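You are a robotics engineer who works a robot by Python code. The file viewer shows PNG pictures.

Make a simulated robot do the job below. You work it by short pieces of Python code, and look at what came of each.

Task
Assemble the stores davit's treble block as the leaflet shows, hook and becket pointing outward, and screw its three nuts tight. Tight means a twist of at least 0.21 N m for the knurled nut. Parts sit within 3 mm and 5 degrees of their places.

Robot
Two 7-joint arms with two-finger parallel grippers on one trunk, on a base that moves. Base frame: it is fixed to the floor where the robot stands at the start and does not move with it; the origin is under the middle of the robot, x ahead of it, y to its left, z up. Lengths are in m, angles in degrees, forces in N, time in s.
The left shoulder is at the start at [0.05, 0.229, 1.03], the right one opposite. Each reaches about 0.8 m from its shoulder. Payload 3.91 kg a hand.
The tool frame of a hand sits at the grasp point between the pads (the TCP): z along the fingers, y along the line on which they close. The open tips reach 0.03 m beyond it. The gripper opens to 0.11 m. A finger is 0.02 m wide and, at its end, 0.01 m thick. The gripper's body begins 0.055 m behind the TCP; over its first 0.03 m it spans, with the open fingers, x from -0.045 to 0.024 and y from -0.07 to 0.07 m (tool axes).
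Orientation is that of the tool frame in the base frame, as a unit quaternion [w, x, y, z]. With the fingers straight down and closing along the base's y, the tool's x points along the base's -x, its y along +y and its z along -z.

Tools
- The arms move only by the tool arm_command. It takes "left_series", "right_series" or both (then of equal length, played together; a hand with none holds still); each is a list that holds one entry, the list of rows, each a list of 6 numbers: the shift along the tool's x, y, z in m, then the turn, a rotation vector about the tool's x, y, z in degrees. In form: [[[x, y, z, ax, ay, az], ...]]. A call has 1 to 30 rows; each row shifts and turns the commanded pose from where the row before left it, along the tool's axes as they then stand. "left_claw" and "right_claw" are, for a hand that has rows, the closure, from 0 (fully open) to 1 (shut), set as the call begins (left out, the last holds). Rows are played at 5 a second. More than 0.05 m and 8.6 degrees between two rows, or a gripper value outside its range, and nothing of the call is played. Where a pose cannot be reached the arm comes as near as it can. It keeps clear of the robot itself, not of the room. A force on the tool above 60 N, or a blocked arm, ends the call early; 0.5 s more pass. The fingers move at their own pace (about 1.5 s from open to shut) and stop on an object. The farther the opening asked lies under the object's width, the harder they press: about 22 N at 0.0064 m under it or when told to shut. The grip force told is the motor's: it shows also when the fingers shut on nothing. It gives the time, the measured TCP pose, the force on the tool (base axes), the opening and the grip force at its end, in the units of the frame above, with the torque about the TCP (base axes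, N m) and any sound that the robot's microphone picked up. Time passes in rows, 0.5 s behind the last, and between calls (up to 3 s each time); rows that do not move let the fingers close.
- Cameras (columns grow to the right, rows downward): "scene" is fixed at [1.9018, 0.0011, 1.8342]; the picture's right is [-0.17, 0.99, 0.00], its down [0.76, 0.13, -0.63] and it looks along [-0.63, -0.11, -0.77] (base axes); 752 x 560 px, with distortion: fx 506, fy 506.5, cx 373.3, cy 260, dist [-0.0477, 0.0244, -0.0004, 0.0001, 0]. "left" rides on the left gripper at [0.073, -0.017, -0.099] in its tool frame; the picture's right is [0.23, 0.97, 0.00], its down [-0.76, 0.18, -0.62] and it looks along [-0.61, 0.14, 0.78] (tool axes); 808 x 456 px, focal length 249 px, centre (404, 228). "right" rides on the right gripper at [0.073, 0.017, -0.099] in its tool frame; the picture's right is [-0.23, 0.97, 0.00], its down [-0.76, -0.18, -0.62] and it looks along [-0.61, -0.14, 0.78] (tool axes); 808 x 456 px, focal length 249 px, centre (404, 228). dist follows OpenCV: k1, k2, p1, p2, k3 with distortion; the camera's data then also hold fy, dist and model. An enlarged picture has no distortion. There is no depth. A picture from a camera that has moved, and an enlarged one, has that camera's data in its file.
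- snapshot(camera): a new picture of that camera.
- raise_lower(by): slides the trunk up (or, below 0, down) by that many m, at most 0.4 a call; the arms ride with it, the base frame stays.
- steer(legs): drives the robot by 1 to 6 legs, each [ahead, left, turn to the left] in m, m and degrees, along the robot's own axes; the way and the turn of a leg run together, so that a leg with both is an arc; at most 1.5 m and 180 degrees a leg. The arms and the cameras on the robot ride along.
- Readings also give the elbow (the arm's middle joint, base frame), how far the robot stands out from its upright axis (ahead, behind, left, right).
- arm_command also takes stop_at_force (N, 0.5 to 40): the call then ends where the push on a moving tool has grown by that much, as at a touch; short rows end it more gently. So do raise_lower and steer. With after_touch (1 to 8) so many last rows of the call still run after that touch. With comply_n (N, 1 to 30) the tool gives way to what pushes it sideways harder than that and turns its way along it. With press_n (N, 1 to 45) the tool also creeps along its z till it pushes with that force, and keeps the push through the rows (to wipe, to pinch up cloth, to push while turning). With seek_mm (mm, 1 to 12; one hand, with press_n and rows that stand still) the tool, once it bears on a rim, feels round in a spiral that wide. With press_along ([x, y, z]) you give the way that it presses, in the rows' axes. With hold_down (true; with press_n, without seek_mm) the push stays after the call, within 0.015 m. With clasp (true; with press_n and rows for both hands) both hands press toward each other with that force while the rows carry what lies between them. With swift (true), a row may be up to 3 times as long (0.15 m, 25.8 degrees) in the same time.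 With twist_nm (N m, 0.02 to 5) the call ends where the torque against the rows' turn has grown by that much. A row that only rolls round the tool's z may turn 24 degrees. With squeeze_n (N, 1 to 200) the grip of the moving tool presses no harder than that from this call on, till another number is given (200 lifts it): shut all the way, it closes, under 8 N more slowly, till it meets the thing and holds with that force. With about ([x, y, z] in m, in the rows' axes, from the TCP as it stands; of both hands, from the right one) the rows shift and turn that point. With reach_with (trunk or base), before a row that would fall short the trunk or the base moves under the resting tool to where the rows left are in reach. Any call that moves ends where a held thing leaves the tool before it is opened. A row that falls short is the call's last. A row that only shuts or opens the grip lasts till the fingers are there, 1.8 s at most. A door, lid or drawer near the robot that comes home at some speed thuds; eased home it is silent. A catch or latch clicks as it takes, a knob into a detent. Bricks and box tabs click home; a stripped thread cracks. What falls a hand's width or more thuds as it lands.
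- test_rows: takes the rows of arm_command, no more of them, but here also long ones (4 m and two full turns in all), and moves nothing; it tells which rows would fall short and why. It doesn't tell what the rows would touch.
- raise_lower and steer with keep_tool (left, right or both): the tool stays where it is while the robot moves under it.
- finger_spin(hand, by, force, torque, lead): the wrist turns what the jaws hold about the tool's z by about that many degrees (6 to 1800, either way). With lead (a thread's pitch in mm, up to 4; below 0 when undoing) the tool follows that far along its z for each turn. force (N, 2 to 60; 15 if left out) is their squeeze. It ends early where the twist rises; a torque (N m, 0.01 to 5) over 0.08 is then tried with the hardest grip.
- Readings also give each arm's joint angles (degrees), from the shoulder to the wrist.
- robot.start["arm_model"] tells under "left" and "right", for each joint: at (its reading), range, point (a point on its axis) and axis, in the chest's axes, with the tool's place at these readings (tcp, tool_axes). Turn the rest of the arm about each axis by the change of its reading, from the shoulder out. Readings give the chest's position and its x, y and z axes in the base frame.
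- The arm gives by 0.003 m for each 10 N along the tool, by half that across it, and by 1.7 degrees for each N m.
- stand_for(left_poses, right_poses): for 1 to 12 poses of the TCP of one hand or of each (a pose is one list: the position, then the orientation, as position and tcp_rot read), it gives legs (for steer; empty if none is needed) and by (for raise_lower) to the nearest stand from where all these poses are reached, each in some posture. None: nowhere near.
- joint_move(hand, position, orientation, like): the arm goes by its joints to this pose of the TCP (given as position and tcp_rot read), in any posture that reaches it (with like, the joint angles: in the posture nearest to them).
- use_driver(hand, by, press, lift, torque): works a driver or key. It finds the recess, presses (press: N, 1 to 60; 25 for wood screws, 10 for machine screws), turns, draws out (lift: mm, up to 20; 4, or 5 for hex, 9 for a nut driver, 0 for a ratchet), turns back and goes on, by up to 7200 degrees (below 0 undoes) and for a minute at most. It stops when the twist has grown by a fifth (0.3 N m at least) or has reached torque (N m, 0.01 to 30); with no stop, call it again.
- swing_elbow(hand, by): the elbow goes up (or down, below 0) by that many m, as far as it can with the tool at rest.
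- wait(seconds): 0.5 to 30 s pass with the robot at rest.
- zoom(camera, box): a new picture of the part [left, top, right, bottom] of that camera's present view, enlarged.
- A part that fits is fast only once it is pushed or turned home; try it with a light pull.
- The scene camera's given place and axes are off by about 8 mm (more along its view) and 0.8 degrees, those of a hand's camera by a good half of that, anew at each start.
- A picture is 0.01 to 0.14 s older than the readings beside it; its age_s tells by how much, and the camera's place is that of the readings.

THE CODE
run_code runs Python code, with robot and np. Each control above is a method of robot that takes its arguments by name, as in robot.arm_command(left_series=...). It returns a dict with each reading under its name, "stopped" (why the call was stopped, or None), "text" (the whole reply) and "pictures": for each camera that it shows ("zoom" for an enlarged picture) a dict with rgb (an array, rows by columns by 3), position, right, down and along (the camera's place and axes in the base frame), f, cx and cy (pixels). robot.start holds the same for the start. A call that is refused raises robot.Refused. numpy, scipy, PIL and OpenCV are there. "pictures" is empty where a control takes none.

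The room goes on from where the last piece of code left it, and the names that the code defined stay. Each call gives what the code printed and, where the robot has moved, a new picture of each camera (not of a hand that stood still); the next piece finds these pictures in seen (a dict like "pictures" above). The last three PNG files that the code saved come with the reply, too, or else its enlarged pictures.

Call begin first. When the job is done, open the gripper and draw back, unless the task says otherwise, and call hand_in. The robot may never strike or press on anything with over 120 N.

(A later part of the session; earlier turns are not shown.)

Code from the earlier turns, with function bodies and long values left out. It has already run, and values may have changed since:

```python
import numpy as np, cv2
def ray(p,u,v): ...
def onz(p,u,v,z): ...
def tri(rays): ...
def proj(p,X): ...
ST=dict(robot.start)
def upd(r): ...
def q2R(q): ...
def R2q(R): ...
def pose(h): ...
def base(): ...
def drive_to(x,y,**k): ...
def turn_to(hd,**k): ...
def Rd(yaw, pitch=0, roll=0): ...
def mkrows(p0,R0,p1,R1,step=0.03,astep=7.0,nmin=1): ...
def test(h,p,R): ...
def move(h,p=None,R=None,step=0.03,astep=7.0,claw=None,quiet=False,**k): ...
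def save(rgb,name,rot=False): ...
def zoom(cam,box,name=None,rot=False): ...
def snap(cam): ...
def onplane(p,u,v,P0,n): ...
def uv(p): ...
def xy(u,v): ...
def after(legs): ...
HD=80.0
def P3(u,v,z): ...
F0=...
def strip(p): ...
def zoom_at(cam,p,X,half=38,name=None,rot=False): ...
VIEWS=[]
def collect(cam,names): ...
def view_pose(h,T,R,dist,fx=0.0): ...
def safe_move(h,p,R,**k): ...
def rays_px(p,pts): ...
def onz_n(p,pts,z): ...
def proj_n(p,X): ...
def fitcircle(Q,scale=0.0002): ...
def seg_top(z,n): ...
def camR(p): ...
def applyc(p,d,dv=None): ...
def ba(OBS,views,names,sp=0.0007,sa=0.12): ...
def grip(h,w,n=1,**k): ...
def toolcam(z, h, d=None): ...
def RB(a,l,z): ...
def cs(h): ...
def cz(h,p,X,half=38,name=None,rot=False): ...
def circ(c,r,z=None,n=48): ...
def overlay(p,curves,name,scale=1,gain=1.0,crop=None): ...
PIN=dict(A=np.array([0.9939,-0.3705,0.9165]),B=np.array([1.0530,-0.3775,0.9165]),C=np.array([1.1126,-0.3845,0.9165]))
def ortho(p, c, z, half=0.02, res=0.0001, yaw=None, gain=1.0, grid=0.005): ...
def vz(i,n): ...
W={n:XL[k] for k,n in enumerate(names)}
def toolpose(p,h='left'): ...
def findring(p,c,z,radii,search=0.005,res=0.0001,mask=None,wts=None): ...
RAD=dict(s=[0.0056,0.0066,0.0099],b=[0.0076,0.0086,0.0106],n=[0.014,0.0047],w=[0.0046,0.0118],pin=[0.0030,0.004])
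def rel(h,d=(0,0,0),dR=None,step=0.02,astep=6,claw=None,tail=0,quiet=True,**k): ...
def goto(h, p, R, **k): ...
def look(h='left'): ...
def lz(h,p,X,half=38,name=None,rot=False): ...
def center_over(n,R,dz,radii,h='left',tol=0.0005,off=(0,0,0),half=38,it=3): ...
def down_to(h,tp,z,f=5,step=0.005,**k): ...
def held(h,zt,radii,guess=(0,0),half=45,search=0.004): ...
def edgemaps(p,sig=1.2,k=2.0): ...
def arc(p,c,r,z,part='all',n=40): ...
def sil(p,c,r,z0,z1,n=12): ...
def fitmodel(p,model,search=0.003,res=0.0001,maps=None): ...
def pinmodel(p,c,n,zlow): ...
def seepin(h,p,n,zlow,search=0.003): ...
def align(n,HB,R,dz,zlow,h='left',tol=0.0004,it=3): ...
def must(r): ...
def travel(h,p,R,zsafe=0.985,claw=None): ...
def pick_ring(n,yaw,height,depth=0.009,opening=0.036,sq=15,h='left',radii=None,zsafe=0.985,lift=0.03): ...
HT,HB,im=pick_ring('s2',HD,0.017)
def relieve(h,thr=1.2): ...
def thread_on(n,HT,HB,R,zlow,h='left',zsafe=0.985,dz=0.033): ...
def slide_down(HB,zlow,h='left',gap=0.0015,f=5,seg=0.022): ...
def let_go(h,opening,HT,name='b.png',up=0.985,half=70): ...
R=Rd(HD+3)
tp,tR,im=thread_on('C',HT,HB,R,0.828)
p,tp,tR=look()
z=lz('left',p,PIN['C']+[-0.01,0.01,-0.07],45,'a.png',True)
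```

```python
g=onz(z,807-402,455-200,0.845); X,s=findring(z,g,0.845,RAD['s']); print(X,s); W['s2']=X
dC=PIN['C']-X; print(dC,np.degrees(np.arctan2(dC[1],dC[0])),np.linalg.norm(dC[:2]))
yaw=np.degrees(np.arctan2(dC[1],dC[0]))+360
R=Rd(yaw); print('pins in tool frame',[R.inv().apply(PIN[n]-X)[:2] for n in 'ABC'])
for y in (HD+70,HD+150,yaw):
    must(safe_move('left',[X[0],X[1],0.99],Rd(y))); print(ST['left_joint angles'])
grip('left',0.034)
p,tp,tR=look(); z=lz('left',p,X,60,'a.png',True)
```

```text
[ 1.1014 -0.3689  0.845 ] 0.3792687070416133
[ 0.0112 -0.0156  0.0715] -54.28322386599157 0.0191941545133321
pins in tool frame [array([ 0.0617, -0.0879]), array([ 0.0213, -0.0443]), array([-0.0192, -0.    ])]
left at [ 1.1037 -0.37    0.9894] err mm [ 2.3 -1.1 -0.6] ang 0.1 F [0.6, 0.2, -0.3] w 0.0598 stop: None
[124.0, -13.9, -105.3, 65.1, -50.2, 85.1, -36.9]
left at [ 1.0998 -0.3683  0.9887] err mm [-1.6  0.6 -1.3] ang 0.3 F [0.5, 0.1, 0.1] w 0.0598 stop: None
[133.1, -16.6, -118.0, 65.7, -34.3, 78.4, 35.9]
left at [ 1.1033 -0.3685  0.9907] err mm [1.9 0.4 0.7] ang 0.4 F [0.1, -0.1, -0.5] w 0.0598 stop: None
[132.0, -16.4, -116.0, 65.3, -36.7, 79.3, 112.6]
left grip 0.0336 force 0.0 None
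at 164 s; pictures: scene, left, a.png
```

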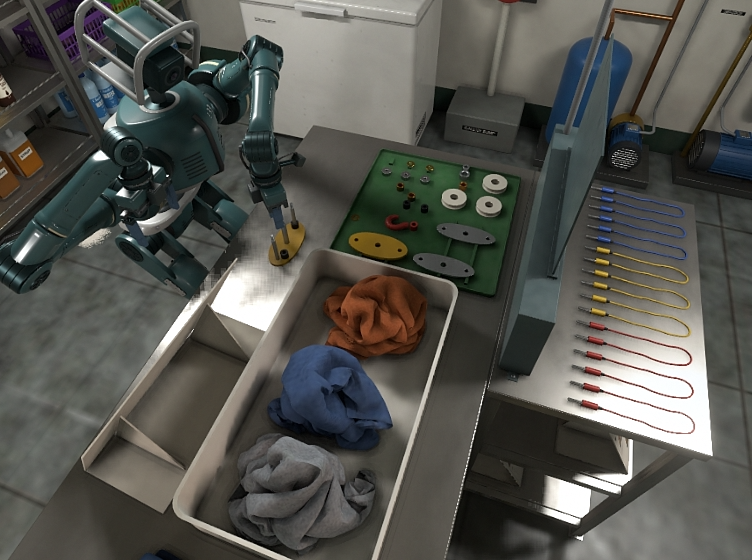

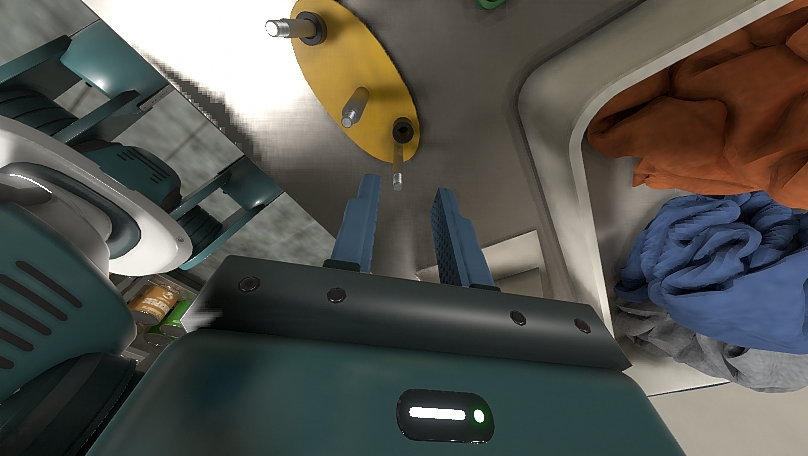

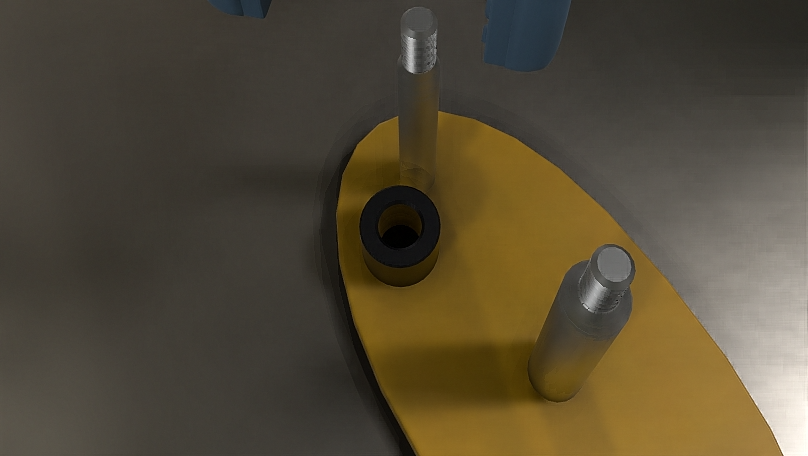

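```python
z,tp=center_over('s2',R,0.11,RAD['s'],it=1)
must(down_to('left',tp,0.845+0.05,f=3))
z,tp=center_over('s2',R,0.045,RAD['s'],it=1)
must(down_to('left',tp,0.845+0.0205,f=3))
grip('left',0.0,n=6,squeeze_n=25)
p,tp0,tR0=look(); zt=tp0[2]-0.845
must(rel('left',(0,0,0.01),step=0.005,quiet=False))
HT,c=held('left',zt,RAD['s']); HB=HT+[0,0,0.017]
save(overlay(c,[circ(HT,.0056),circ(HB,.0103,HB[2]-.0005)],None,1,2.0,(254,60,554,380))[::-1,::-1],'a.png')
```

```text
s2 [1102.3949 -368.616   845.    ] score 0.61 d [ -0.8  -0.5 -34.9] ang 0.59
left at [1.1005, -0.3706, 0.8949] F [0.7, -0.3, 1.2] None w 0.0336 stop: None
s2 [1102.4949 -368.716   845.    ] score 0.56 d [ 1.6  1.6 -6.1] ang 0.32
left at [1.1025, -0.368, 0.8662] F [0.1, -0.2, -0.2] None w 0.0336 stop: None
left grip 0.0187 force 21.9 None
left at [1.102, -0.3672, 0.8745] F [0.5, 0.9, -0.8] None w 0.0198 stop: None
held [ 3.6 -1.1 21.5] score 0.36
at 174 s; pictures: scene, left, a.png
```

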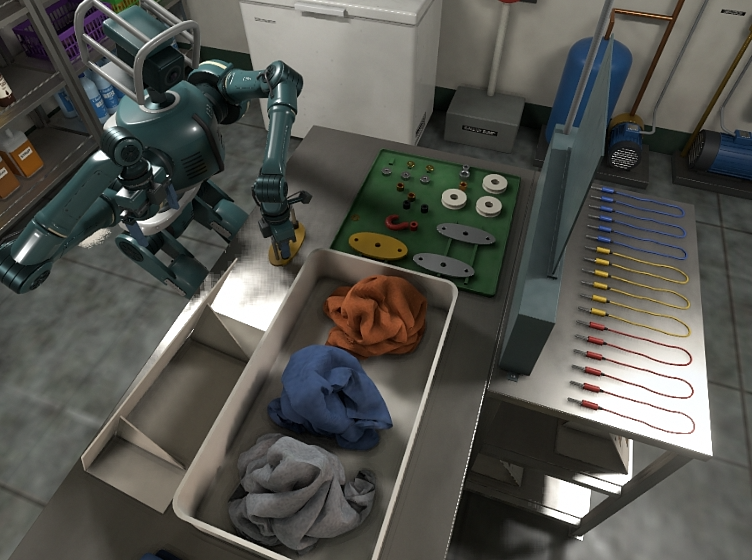

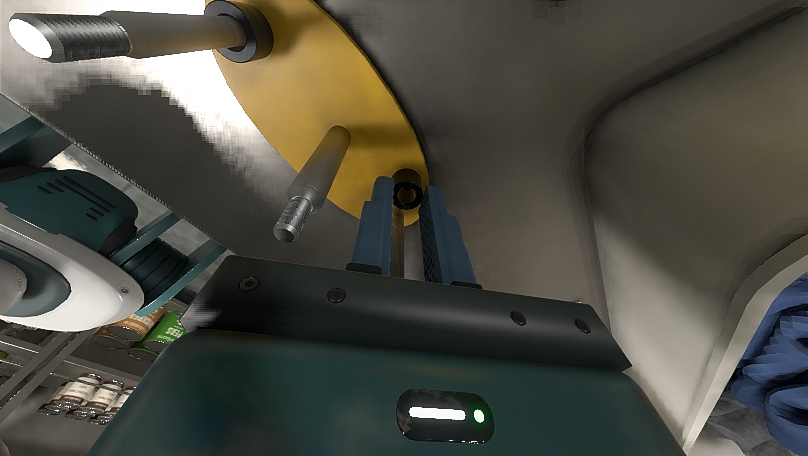

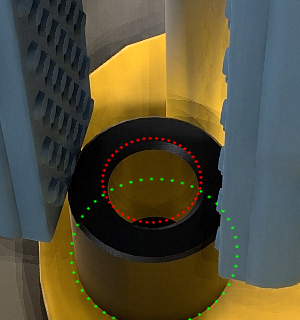

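```python
ims=[]
for i in range(3):
    HT,c=held('left',zt,RAD['s'],guess=(0.004,0),search=0.005); print(ST['left_grip_width'],ST['left_grip_force'],ST['clock'])
    HB=HT+[0,0,0.017]
    ims.append(overlay(c,[circ(HT,.0056),circ(HB,.0103,HB[2]-.0005)],None,1,2.0,(230,30,590,420))[::-1,::-1])
    upd(robot.wait(seconds=1.5))
save(np.hstack(ims),'a.png')
zs=zoom('scene',[255,215,320,275],'b.png')
```

```text
held [ 3.6 -1.1 21.5] score 0.37
0.0187 21.4 174.9
held [ 4.9 -1.1 21.5] score 0.37
0.0187 22.4 176.9
held [ 4.9 -1.1 21.5] score 0.37
0.0187 22.0 178.9
at 180 s; pictures: scene, a.png, b.png
```

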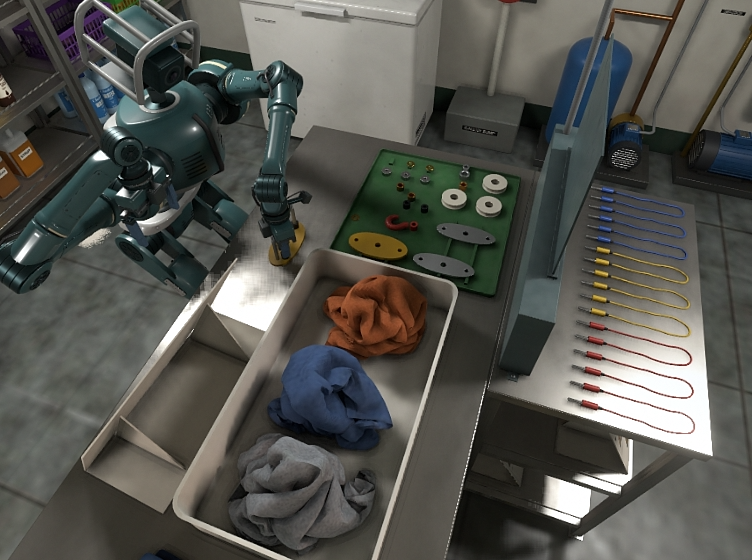

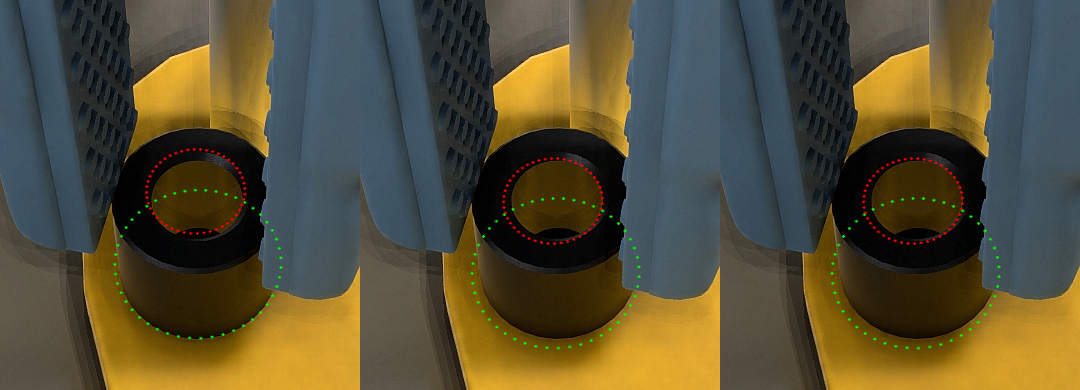

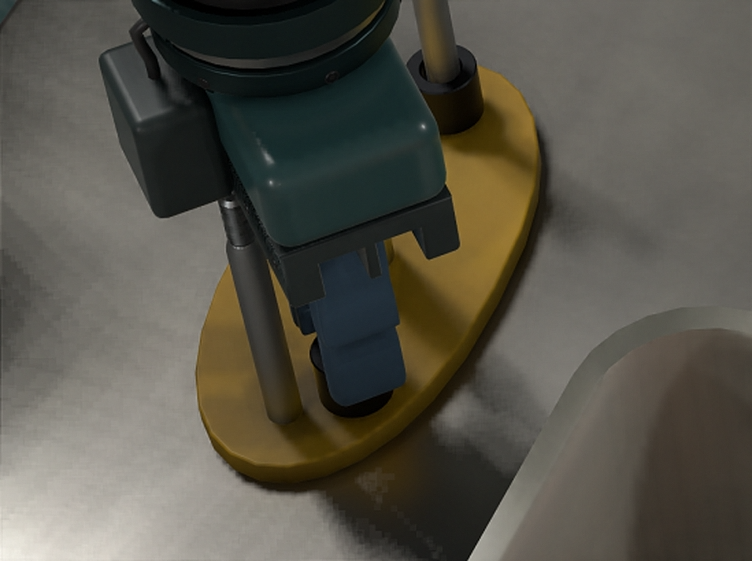

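```python
def ringmodel(c,G,kind,height=0.017):
    # in the tool frame: z grows downward
    ri,rc,ro=dict(s=(0.0056,0.0066,0.0105),b=(0.0076,0.0086,0.011))[kind]
    return [arc(c,G,rc,G[2],'all',40),arc(c,G,ri,G[2]+0.001,'far',30),arc(c,G,ro-0.0006,G[2],'near',30),arc(c,G,ro,G[2]+0.0006,'near',30),arc(c,G,ro,G[2]+height-0.0005,'near',40)]
def heldfit(c,kind,zs,G0):
    maps=edgemaps(c); o=np.array(c['position']); out=[]
    for zt in zs:
        G=o+(np.array(G0)-o)*(zt-o[2])/(G0[2]-o[2])
        d,s,Xm=fitmodel(c,ringmodel(c,G,kind),0.002,0.0001,maps); out.append((s,G+d,Xm))
    return out
out=heldfit(c,'s',np.arange(0.018,0.036,0.001),[0.0049,-0.0006,0.0215])
for s,G,_ in out: print((G*1000).round(1),round(s,2))
s,G,Xm=max(out,key=lambda o:o[0])
overlay(c,[Xm],'a.png',2,2.0,(230,30,590,420))
print(look()[1])
```

```text
[ 5.4 -2.6 18. ] 0.37
[ 4.8 -2.4 19. ] 0.38
[ 4.1 -1.5 20. ] 0.4
[ 3.6 -1.4 21. ] 0.41
[ 3.1 -1.2 22. ] 0.41
[ 2.5 -1.2 23. ] 0.39
[ 2.4 -0.5 24. ] 0.38
[ 1.8 -0.4 25. ] 0.4
[ 1.3 -0.5 26. ] 0.42
[ 0.8 -0.4 27. ] 0.45
[ 0.3 -0.2 28. ] 0.46
[-0.2  0.  29. ] 0.46
[-0.9  0.1 30. ] 0.46
[-1.5  0.  31. ] 0.48
[-2.   0.2 32. ] 0.5
[-2.6  0.4 33. ] 0.5
[-3.2  0.5 34. ] 0.49
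[-3.7  0.7 35. ] 0.45
[ 1.1022 -0.3656  0.8756]
at 181 s; pictures: scene, a.png
```

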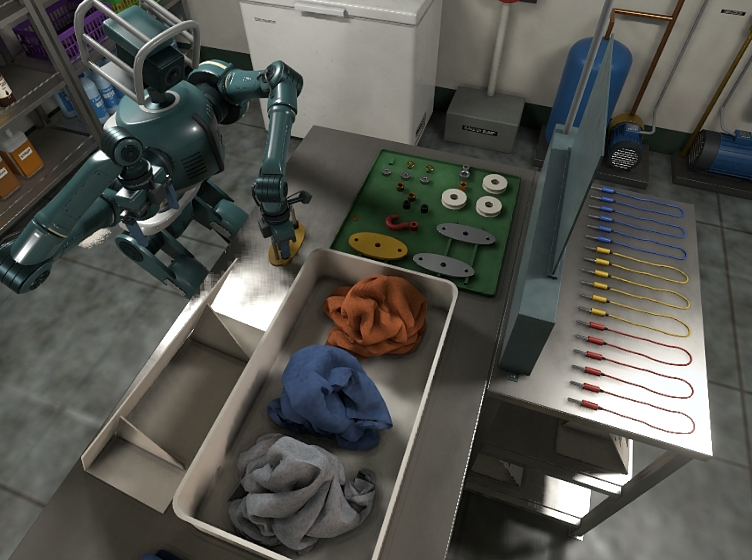

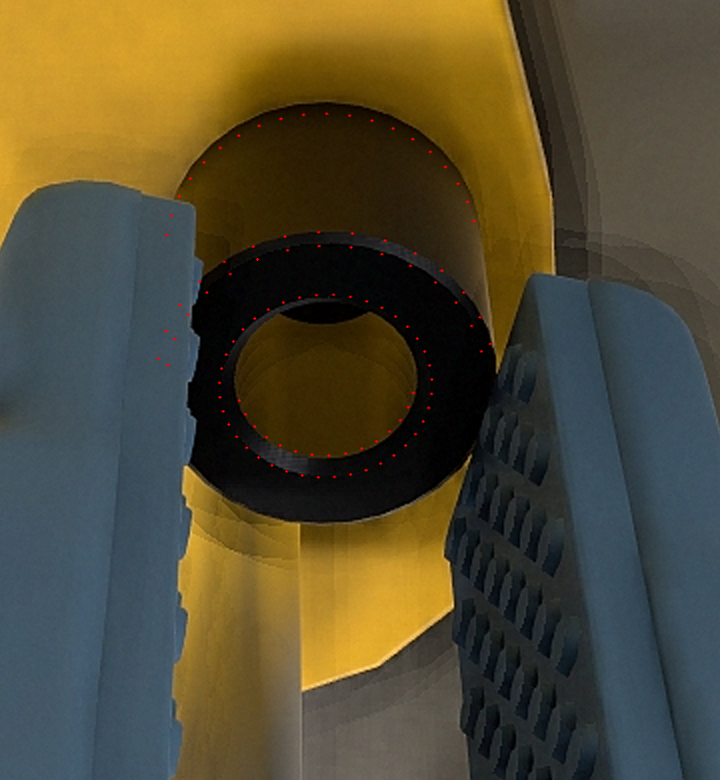

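```python
grip('left',0.034)
z,tp=center_over('s2',R,0.031,RAD['s'],it=2)
r=down_to('left',tp,0.845+0.0165,f=3,step=0.001)
p,tp,tR=look(); print(tp,ST['left_mean force'])
z=lz('left',p,W['s2'],45,'a.png',True)
```

```text
left grip 0.0333 force 0.1 None
s2 [1102.7949 -366.516   845.    ] score 0.54 d [ 0.6 -0.9  0.4] ang 0.25
s2 [1102.4949 -367.716   845.    ] score 0.55 d [0.3 0.3 0.6] ang 0.12
left at [1.1024, -0.3679, 0.863] F [0.8, 0.7, 1.0] None w 0.0333 stop: stopped in row 14 (left hand): the force on the tool changed by as much as was asked; the commanded pose now lies on the row's line, as far along as the tool got
[ 1.1028 -0.3674  0.8629] [0.43, 0.02, 0.56]
at 187 s; pictures: scene, left, a.png
```

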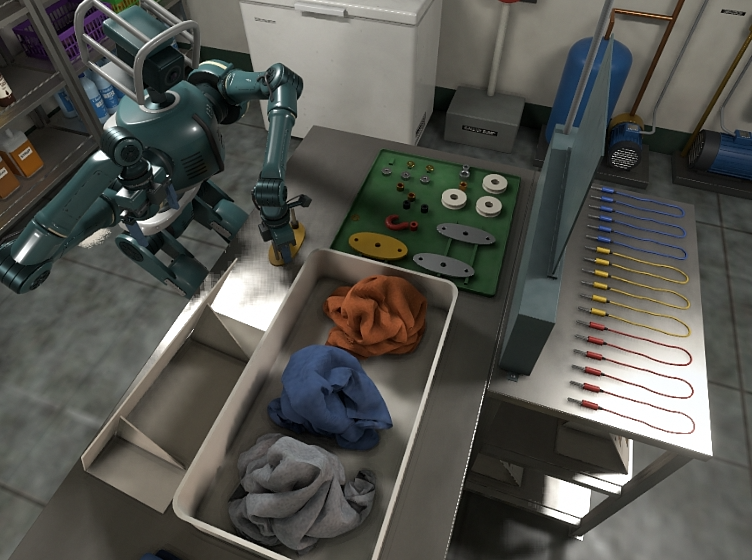

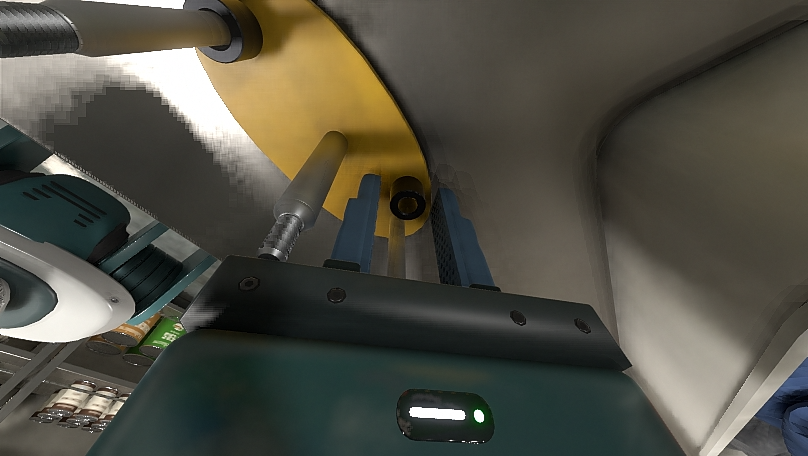

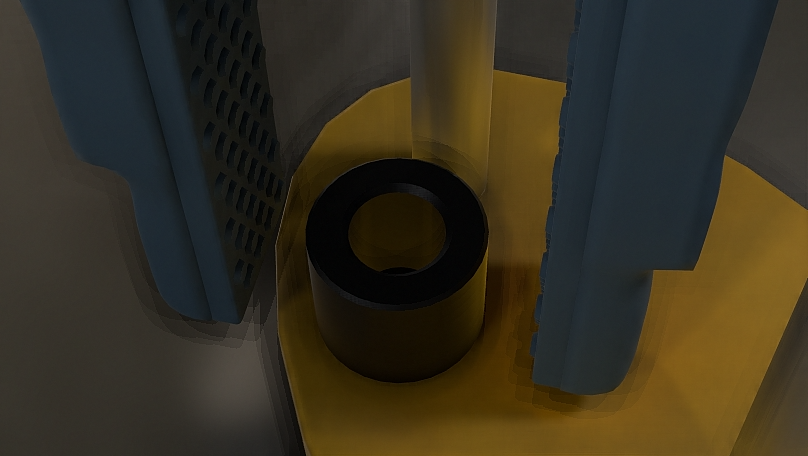

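```python
grip('left',0.0,n=6,squeeze_n=10)
p,tp0,tR0=look(); zt=tp0[2]-0.845
HT,c=held('left',zt,RAD['s'])
must(rel('left',(0,0,0.008),step=0.004,quiet=False))
ims=[]
for i in range(3):
    HT,c=held('left',zt,RAD['s']); print(ST['left_grip_width'],ST['left_grip_force'],ST['clock'])
    HB=HT+[0,0,0.017]
    ims.append(overlay(c,[circ(HT,.0056),circ(HB,.0103,HB[2]-.0005)],None,1,2.0,(230,30,590,420))[::-1,::-1])
    upd(robot.wait(seconds=2.5))
save(np.hstack(ims),'a.png')
```

```text
left grip 0.0189 force 8.5 None
held [ 1.  -0.2 17.4] score 0.46
left at [1.1037, -0.367, 0.8707] F [-0.8, 0.8, 0.0] None w 0.0189 stop: None
held [ 1.  -0.2 17.4] score 0.43
0.0189 8.8 191.7
held [ 0.9  0.  17.4] score 0.43
0.0189 8.5 194.7
held [ 1.  -0.2 17.4] score 0.45
0.0189 9.2 197.7
at 200 s; pictures: scene, left, a.png
```

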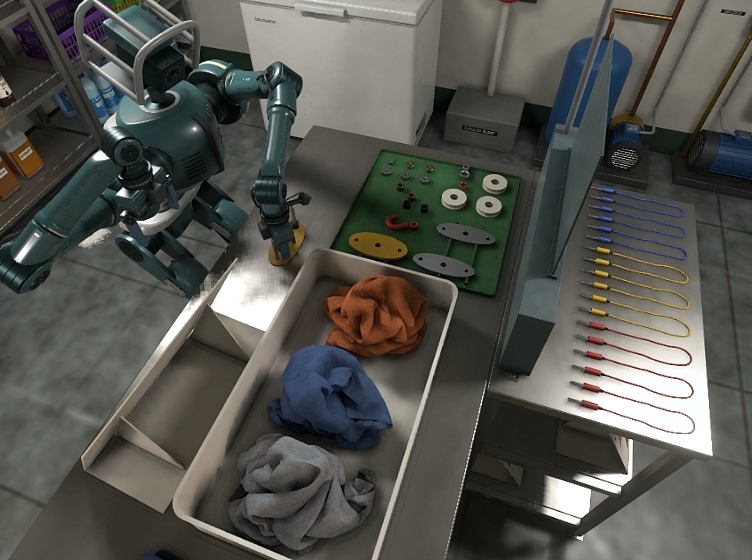

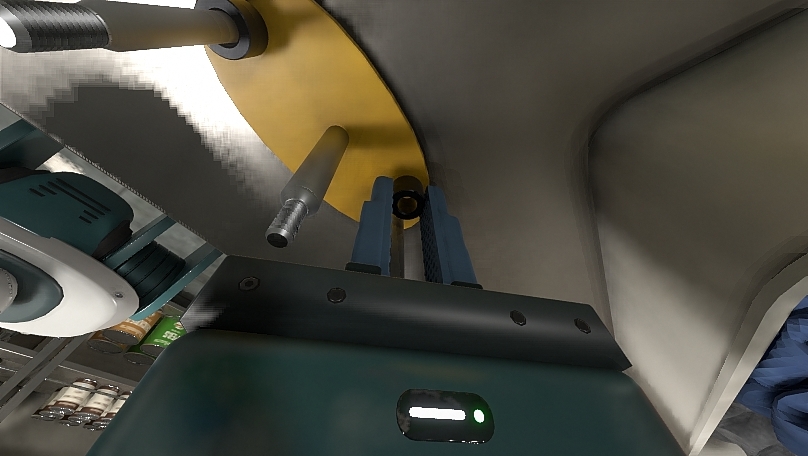

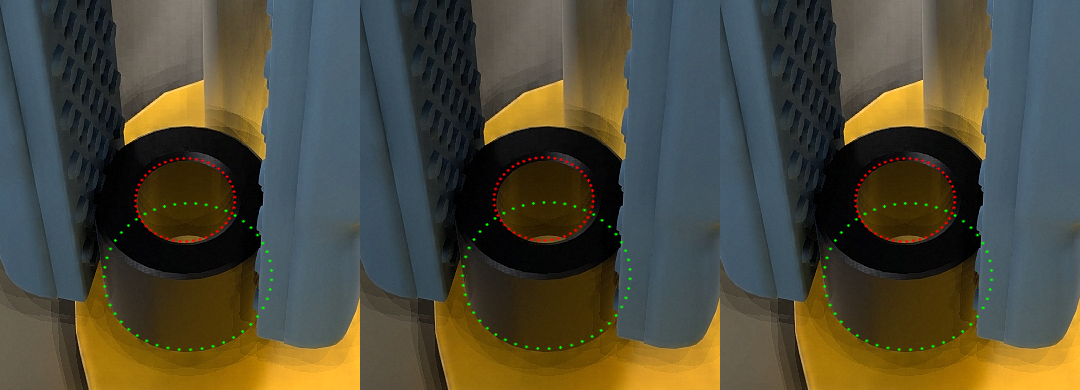

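```python
must(rel('left',(0,0,0.06),step=0.01))
HT,c=held('left',zt,RAD['s'])
must(rel('left',(0,0,0.055),step=0.01))
HT,c=held('left',zt,RAD['s']); HB=HT+[0,0,0.017]
tp,tR,im=thread_on('C',HT,HB,R,0.828); save(im,'a.png')
if slide_down(HB,0.828,gap=0.002): let_go('left',0.034,HT)
```

```text
held [ 0.8  0.1 17.4] score 0.37
held [ 0.8  0.1 17.4] score 0.37
C [1112.5 -385.3  916.5] score 0.54 d [ 1.3 -2.1 -4.1] ang 0.08
C [1113.3 -385.9  916.5] score 0.50 d [ 0.   0.1 -2.4] ang 0.15
left at [1.1148, -0.3887, 0.9319] F [-0.8, 0.7, 0.9] None w 0.0189 stop: None
pin - bore [-1.08  1.1   1.84] score 0.68
left at [1.113, -0.3878, 0.9114] F [-0.3, -0.1, -0.8] [0.23, 0.22, -0.23] w 0.0189 stop: None
left at [1.1125, -0.3867, 0.8896] F [-1.2, -0.9, -1.1] [-0.01, -0.02, -0.96] w 0.0189 stop: None
left at [1.1133, -0.3868, 0.8638] F [-0.7, 0.7, -0.1] [-0.05, -0.01, -0.43] w 0.0189 stop: None
left grip 0.034 force 0.0 None
at 224 s; pictures: scene, left, a.png, b.png
```

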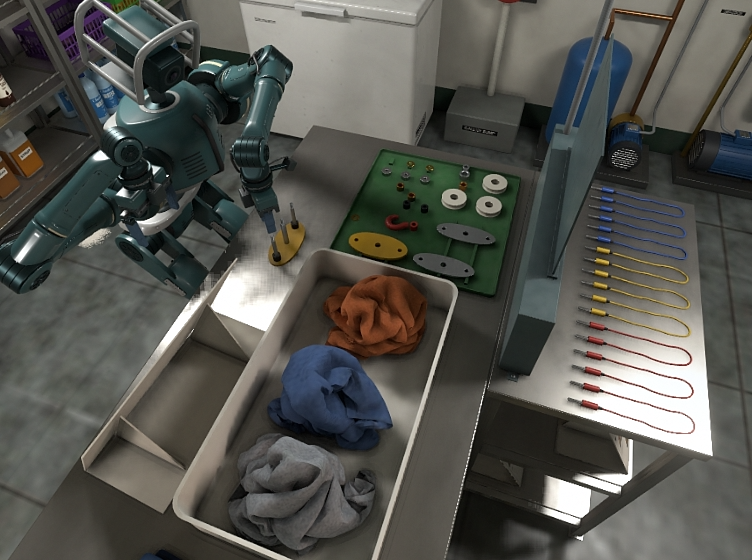

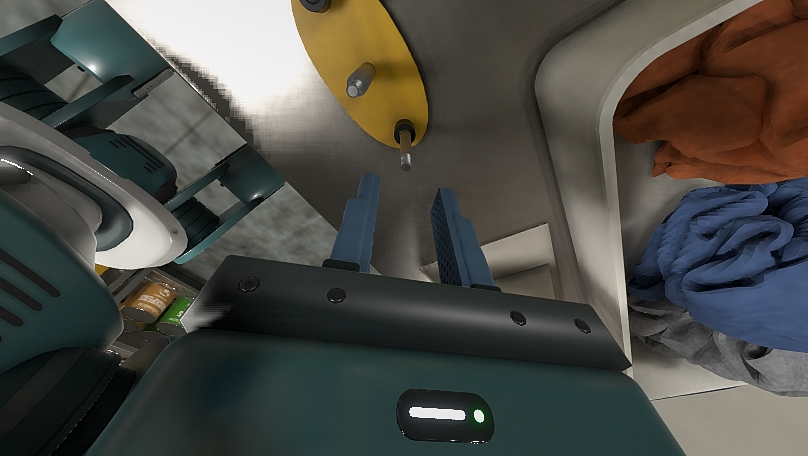

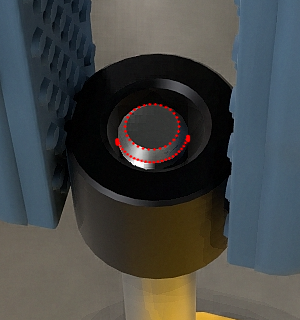

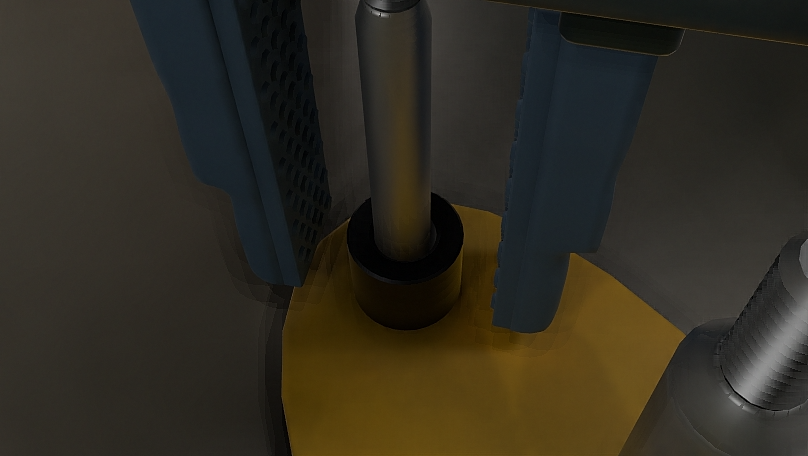

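```python
def slide_down(HB,zlow,h='left',gap=0.0015,f=5,seg=0.022,tcpmin=0.8645):
    for i in range(8):
        p,tp,tR=look(h); zb=(tp+tR.apply(HB))[2]; rem=min(zb-(zlow+gap),tp[2]-tcpmin)
        last=rem<seg*1.3
        r=rel(h,(0,0,-(rem if last else seg)),step=0.005,stop_at_force=f,tail=2,quiet=False)
        if r['stopped']:
            p,tp,tR=look(h); print('bottom now',(tp+tR.apply(HB))[2],'want',zlow); return False
        if last: return True
        upd(robot.wait(seconds=0.5)); relieve(h)
def pick_ring(n,yaw,height,depth=0.0145,opening=0.036,sq=10,h='left',radii=None,zsafe=0.985,lift=0.008,R=None):
    R=R or Rd(yaw); radii=radii or RAD[n[0]]
    travel(h,W[n]+[0,0,0.055],R,zsafe,claw=1-opening/0.11)
    z,tp=center_over(n,R,0.045,radii,h,tol=0.0008,it=2)
    must(rel(h,(0,0,W[n][2]+0.034-tp[2]),step=0.005,stop_at_force=4))
    z,tp=center_over(n,R,0.034,radii,h,tol=0.0005,it=1)
    r=down_to(h,tp,W[n][2]+0.03-depth,f=4,step=0.003); must(r)
    grip(h,0.0,n=6,squeeze_n=sq)
    p,tp0,tR0=look(h); zt=tp0[2]-W[n][2]
    H0,c=held(h,zt,radii)
    must(rel(h,(0,0,lift),step=0.004)); upd(robot.wait(seconds=2.5))
    HT,c=held(h,zt,radii); HB=HT+[0,0,height]
    im=overlay(c,[circ(HT,radii[0]),circ(HB,max(radii)+0.0004,HB[2]-.0005)],None,1,2.0,(230,30,590,420))
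    if np.linalg.norm(HT-H0)>0.0008:
        save(im[::-1,::-1],'a.png'); raise Exception('moved in the fingers')
    return HT,HB,im[::-1,::-1]
must(safe_move('left',P3(0.45,0.2,0.99),Rd(HD+120)))
must(safe_move('left',P3(0.3,0.28,0.99),Rd(HD+20)))
HT,HB,im=pick_ring('b1',HD,0.017)
save(im,'a.png')
```

```text
left at [ 0.9969 -0.314   0.9896] err mm [-1.  -0.8 -0.4] ang 0.3 F [-0.8, -0.8, 0.2] w 0.034 stop: None
left at [ 0.8653 -0.2097  0.9883] err mm [ 1.2 -1.4 -1.7] ang 0.4 F [0.3, -0.3, 1.0] w 0.034 stop: None
b1 [ 797.6806 -104.0538  840.6947] score 0.72 d [ -1.2  -1.2 -11.7] ang 0.46
b1 [ 797.6806 -104.8538  840.6947] score 0.72 d [ 1.  -0.2  0.3] ang 0.20
b1 [ 798.0806 -104.0538  840.6947] score 0.63 d [-0.5  1.5  0.9] ang 0.10
left at [0.7981, -0.1027, 0.8559] F [0.8, -0.6, -0.9] None w 0.0361 stop: None
left grip 0.0204 force 8.4 None
held [ 0.9   0.   15.18] score 0.52
held [ 0.6   0.1  15.18] score 0.51
at 247 s; pictures: scene, left, a.png
```

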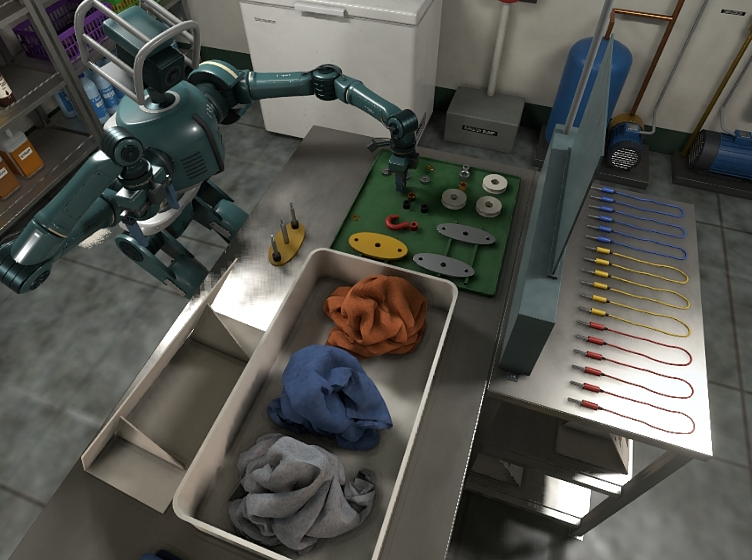

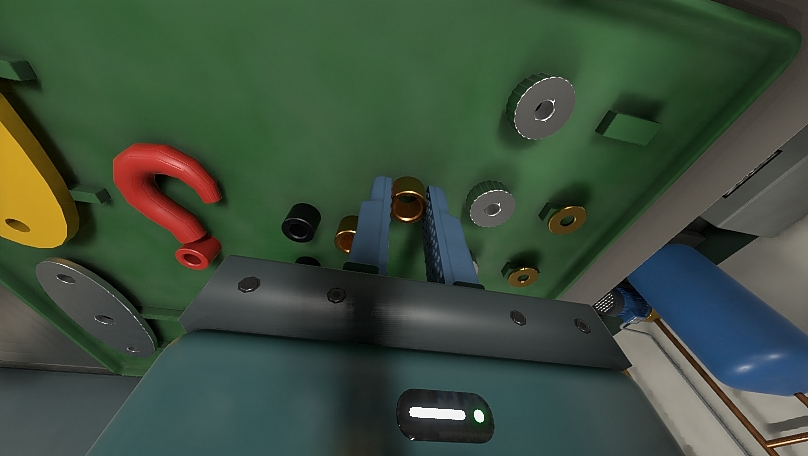

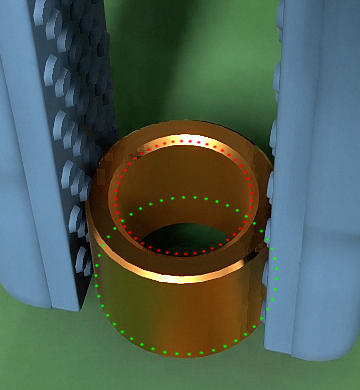

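```python
def carry_low(h,HT,radii,R,via=(0.37,0.2),zlow=0.895,half=45):
    p0,R0=pose(h)
    if p0[2]<zlow: must(rel(h,(0,0,zlow-p0[2]),step=0.01))
    must(safe_move(h,P3(via[0],via[1],zlow),R,step=0.02,astep=6,quiet=True))
    H2,c=held(h,HT[2],radii,guess=HT[:2],half=half)
    if np.linalg.norm(H2-HT)>0.0009: raise Exception('moved in the fingers')
    return 0.5*(H2+HT)
R=Rd(HD+3)
HT=carry_low('left',HT,RAD['b'],R); HB=HT+[0,0,0.018]
tp,tR,im=thread_on('B',HT,HB,R,0.828); save(im,'a.png')
if slide_down(HB,0.828): let_go('left',0.034,HT)
```

```text
held [ 1.    0.   15.18] score 0.52
B [1053.6 -377.9  916.5] score 0.53 d [ 1.9 -1.6 -2.3] ang 0.30
B [1054.  -377.6  916.5] score 0.53 d [-1.1  0.7  0.9] ang 0.52
left at [1.0537, -0.3791, 0.9343] F [-0.5, 0.5, -0.2] None w 0.0204 stop: None
pin - bore [-0.14  3.61 -3.35] score 0.61
left at [1.0527, -0.3786, 0.9125] F [0.6, 0.5, 0.3] [1.36, 1.98, -0.19] w 0.0204 stop: None
left at [1.0527, -0.3775, 0.8898] F [0.2, 0.3, -0.3] [0.08, 0.16, -0.23] w 0.0204 stop: None
left at [1.0517, -0.377, 0.8648] F [0.1, -0.1, -0.1] [0.09, 0.13, 0.02] w 0.0204 stop: None
left grip 0.0336 force 0.1 None
at 273 s; pictures: scene, left, a.png, b.png
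```

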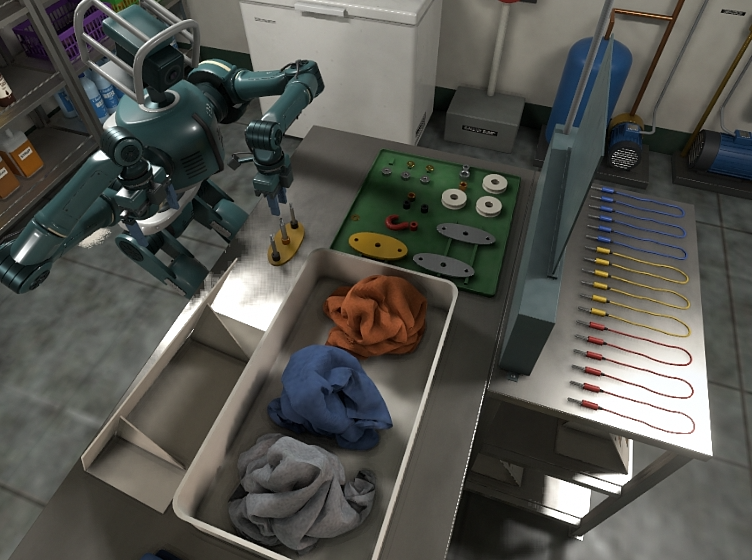

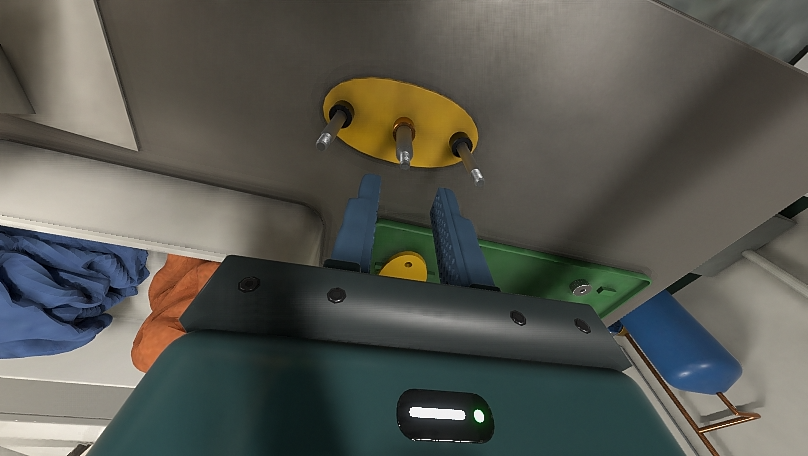

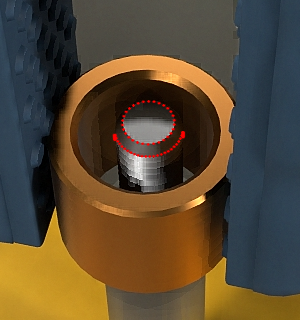

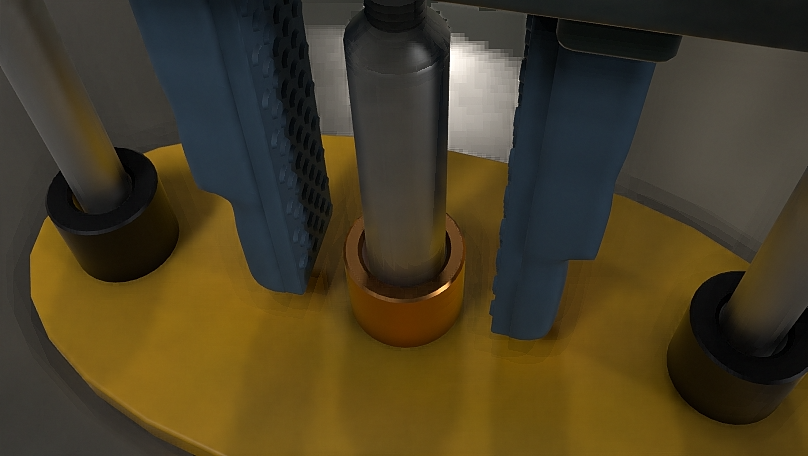

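```python
grip('left',0.11)
must(safe_move('left',P3(0.20,0.42,1.02),Rd(HD,25)))
pA_,tp,tR=look(); zA=lz('left',pA_,P3(0.18,0.55,0.83),110)
must(safe_move('left',P3(0.40,0.38,1.04),Rd(HD,25)))
pB_,tp,tR=look(); zB=lz('left',pB_,P3(0.42,0.48,0.83),120)
save(ortho(zA,P3(0.2,0.55,0),0.84,(0.15,0.15),0.0004,grid=0.02),'a.png')
save(ortho(zB,P3(0.42,0.48,0),0.838,(0.15,0.22),0.0005,grid=0.02),'b.png')
```

```text
left grip 0.1098 force 0.0 None
left at [ 0.7913 -0.0514  1.0205] err mm [1.4 1.7 0.5] ang 0.3 F [1.4, -0.7, -0.1] w 0.1098 stop: None
left at [ 0.9771 -0.1305  1.0384] err mm [-2.8 -3.3 -1.6] ang 0.3 F [0.1, 0.2, -0.5] w 0.1098 stop: None
at 281 s; pictures: scene, left, a.png, b.png
```

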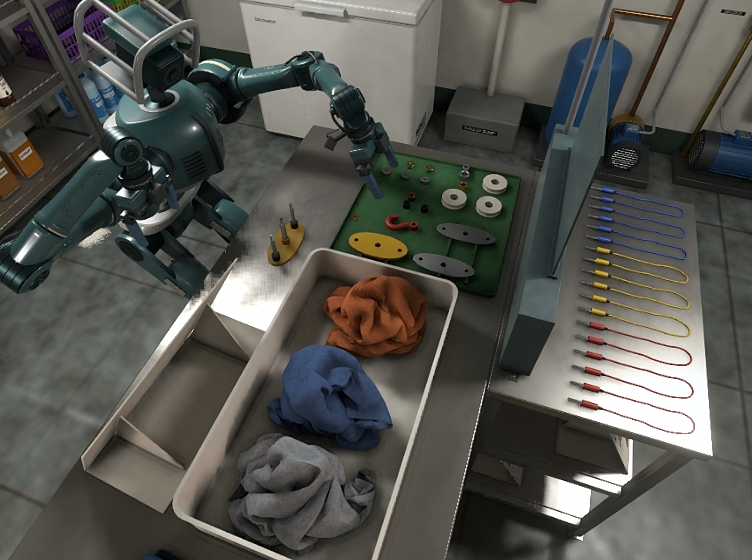

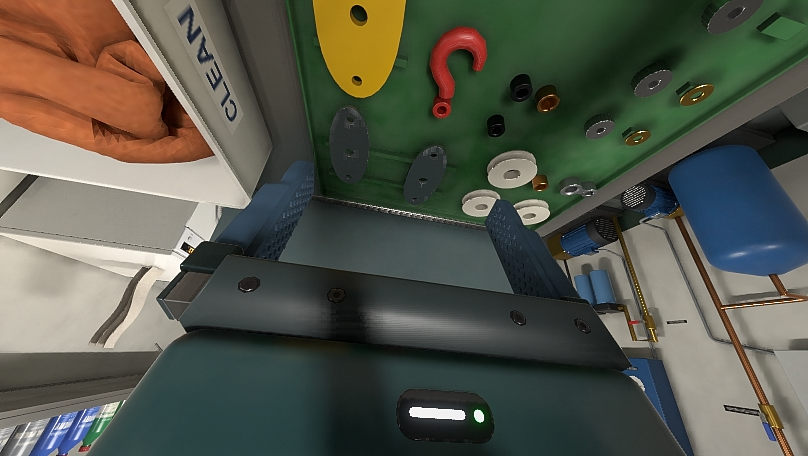

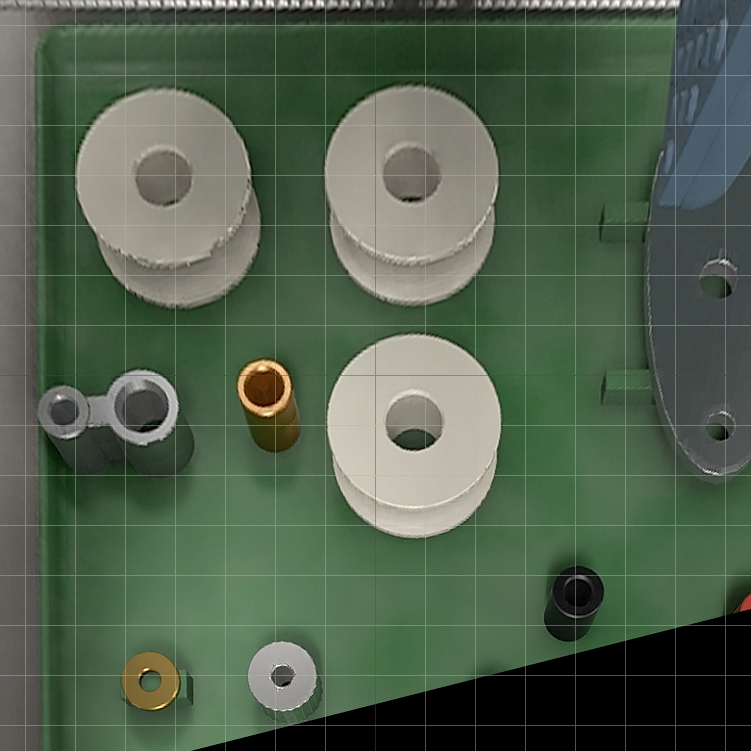

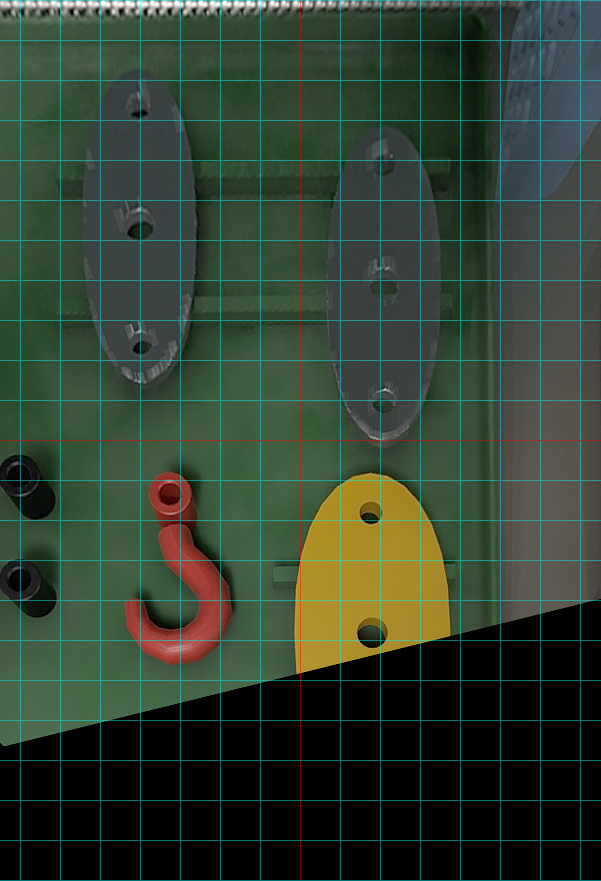

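```python
W.update(h1=P3(0.2156,0.531,0.84),h2=P3(0.2148,0.630,0.84),h3=P3(0.115,0.629,0.84),b3=P3(0.156,0.547,0.8407),bk=P3(0.075,0.536,0.8407),g1=P3(0.34,0.588,0.838),g2=P3(0.462,0.559,0.838),ye=P3(0.456,0.383,0.84),hk=P3(0.354,0.453,0.8407))
must(safe_move('left',P3(0.36,0.24,1.0),Rd(HD)))
r=turn_to(HD-62,keep_tool='left'); print(uv(base()),uv(ST['left_position']),ST['left_joint angles'])
for n in ('h1','h2','h3','g1','g2'):
    r=robot.stand_for(left_poses=[list(W[n]+[0,0,0.015])+R2q(Rd(HD))])
    if r.get('legs') is not None:
        b=after(r['legs']); print(n,'stand uv',uv(b),'hd',b[2],'by',r['by'])
    else: print(n,r['text'])
```

```text
left at [ 0.9192 -0.262   0.9973] err mm [ 3.  -3.8 -2.7] ang 0.2 F [-0.1, 0.7, -0.4] w 0.1098 stop: None
turn [ 0.89   -0.7394 40.7   ] None
[ 0.4178 -0.2385] [0.3607 0.2372] [111.5, 77.6, -81.9, 119.2, -71.1, 112.2, -95.2]
h1 stand uv [ 0.3597 -0.191 ] hd 10.700000000000003 by -0.1
h2 stand uv [-0.3262  0.2735] hd -19.299999999999997 by 0.0
h3 stand uv [-0.3262  0.2735] hd 10.700000000000003 by 0.0
g1 stand uv [ 0.4653 -0.1804] hd 10.700000000000003 by -0.1
g2 stand uv [ 0.4653 -0.1804] hd 10.700000000000003 by -0.1
at 288 s; pictures: scene, right, left
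```

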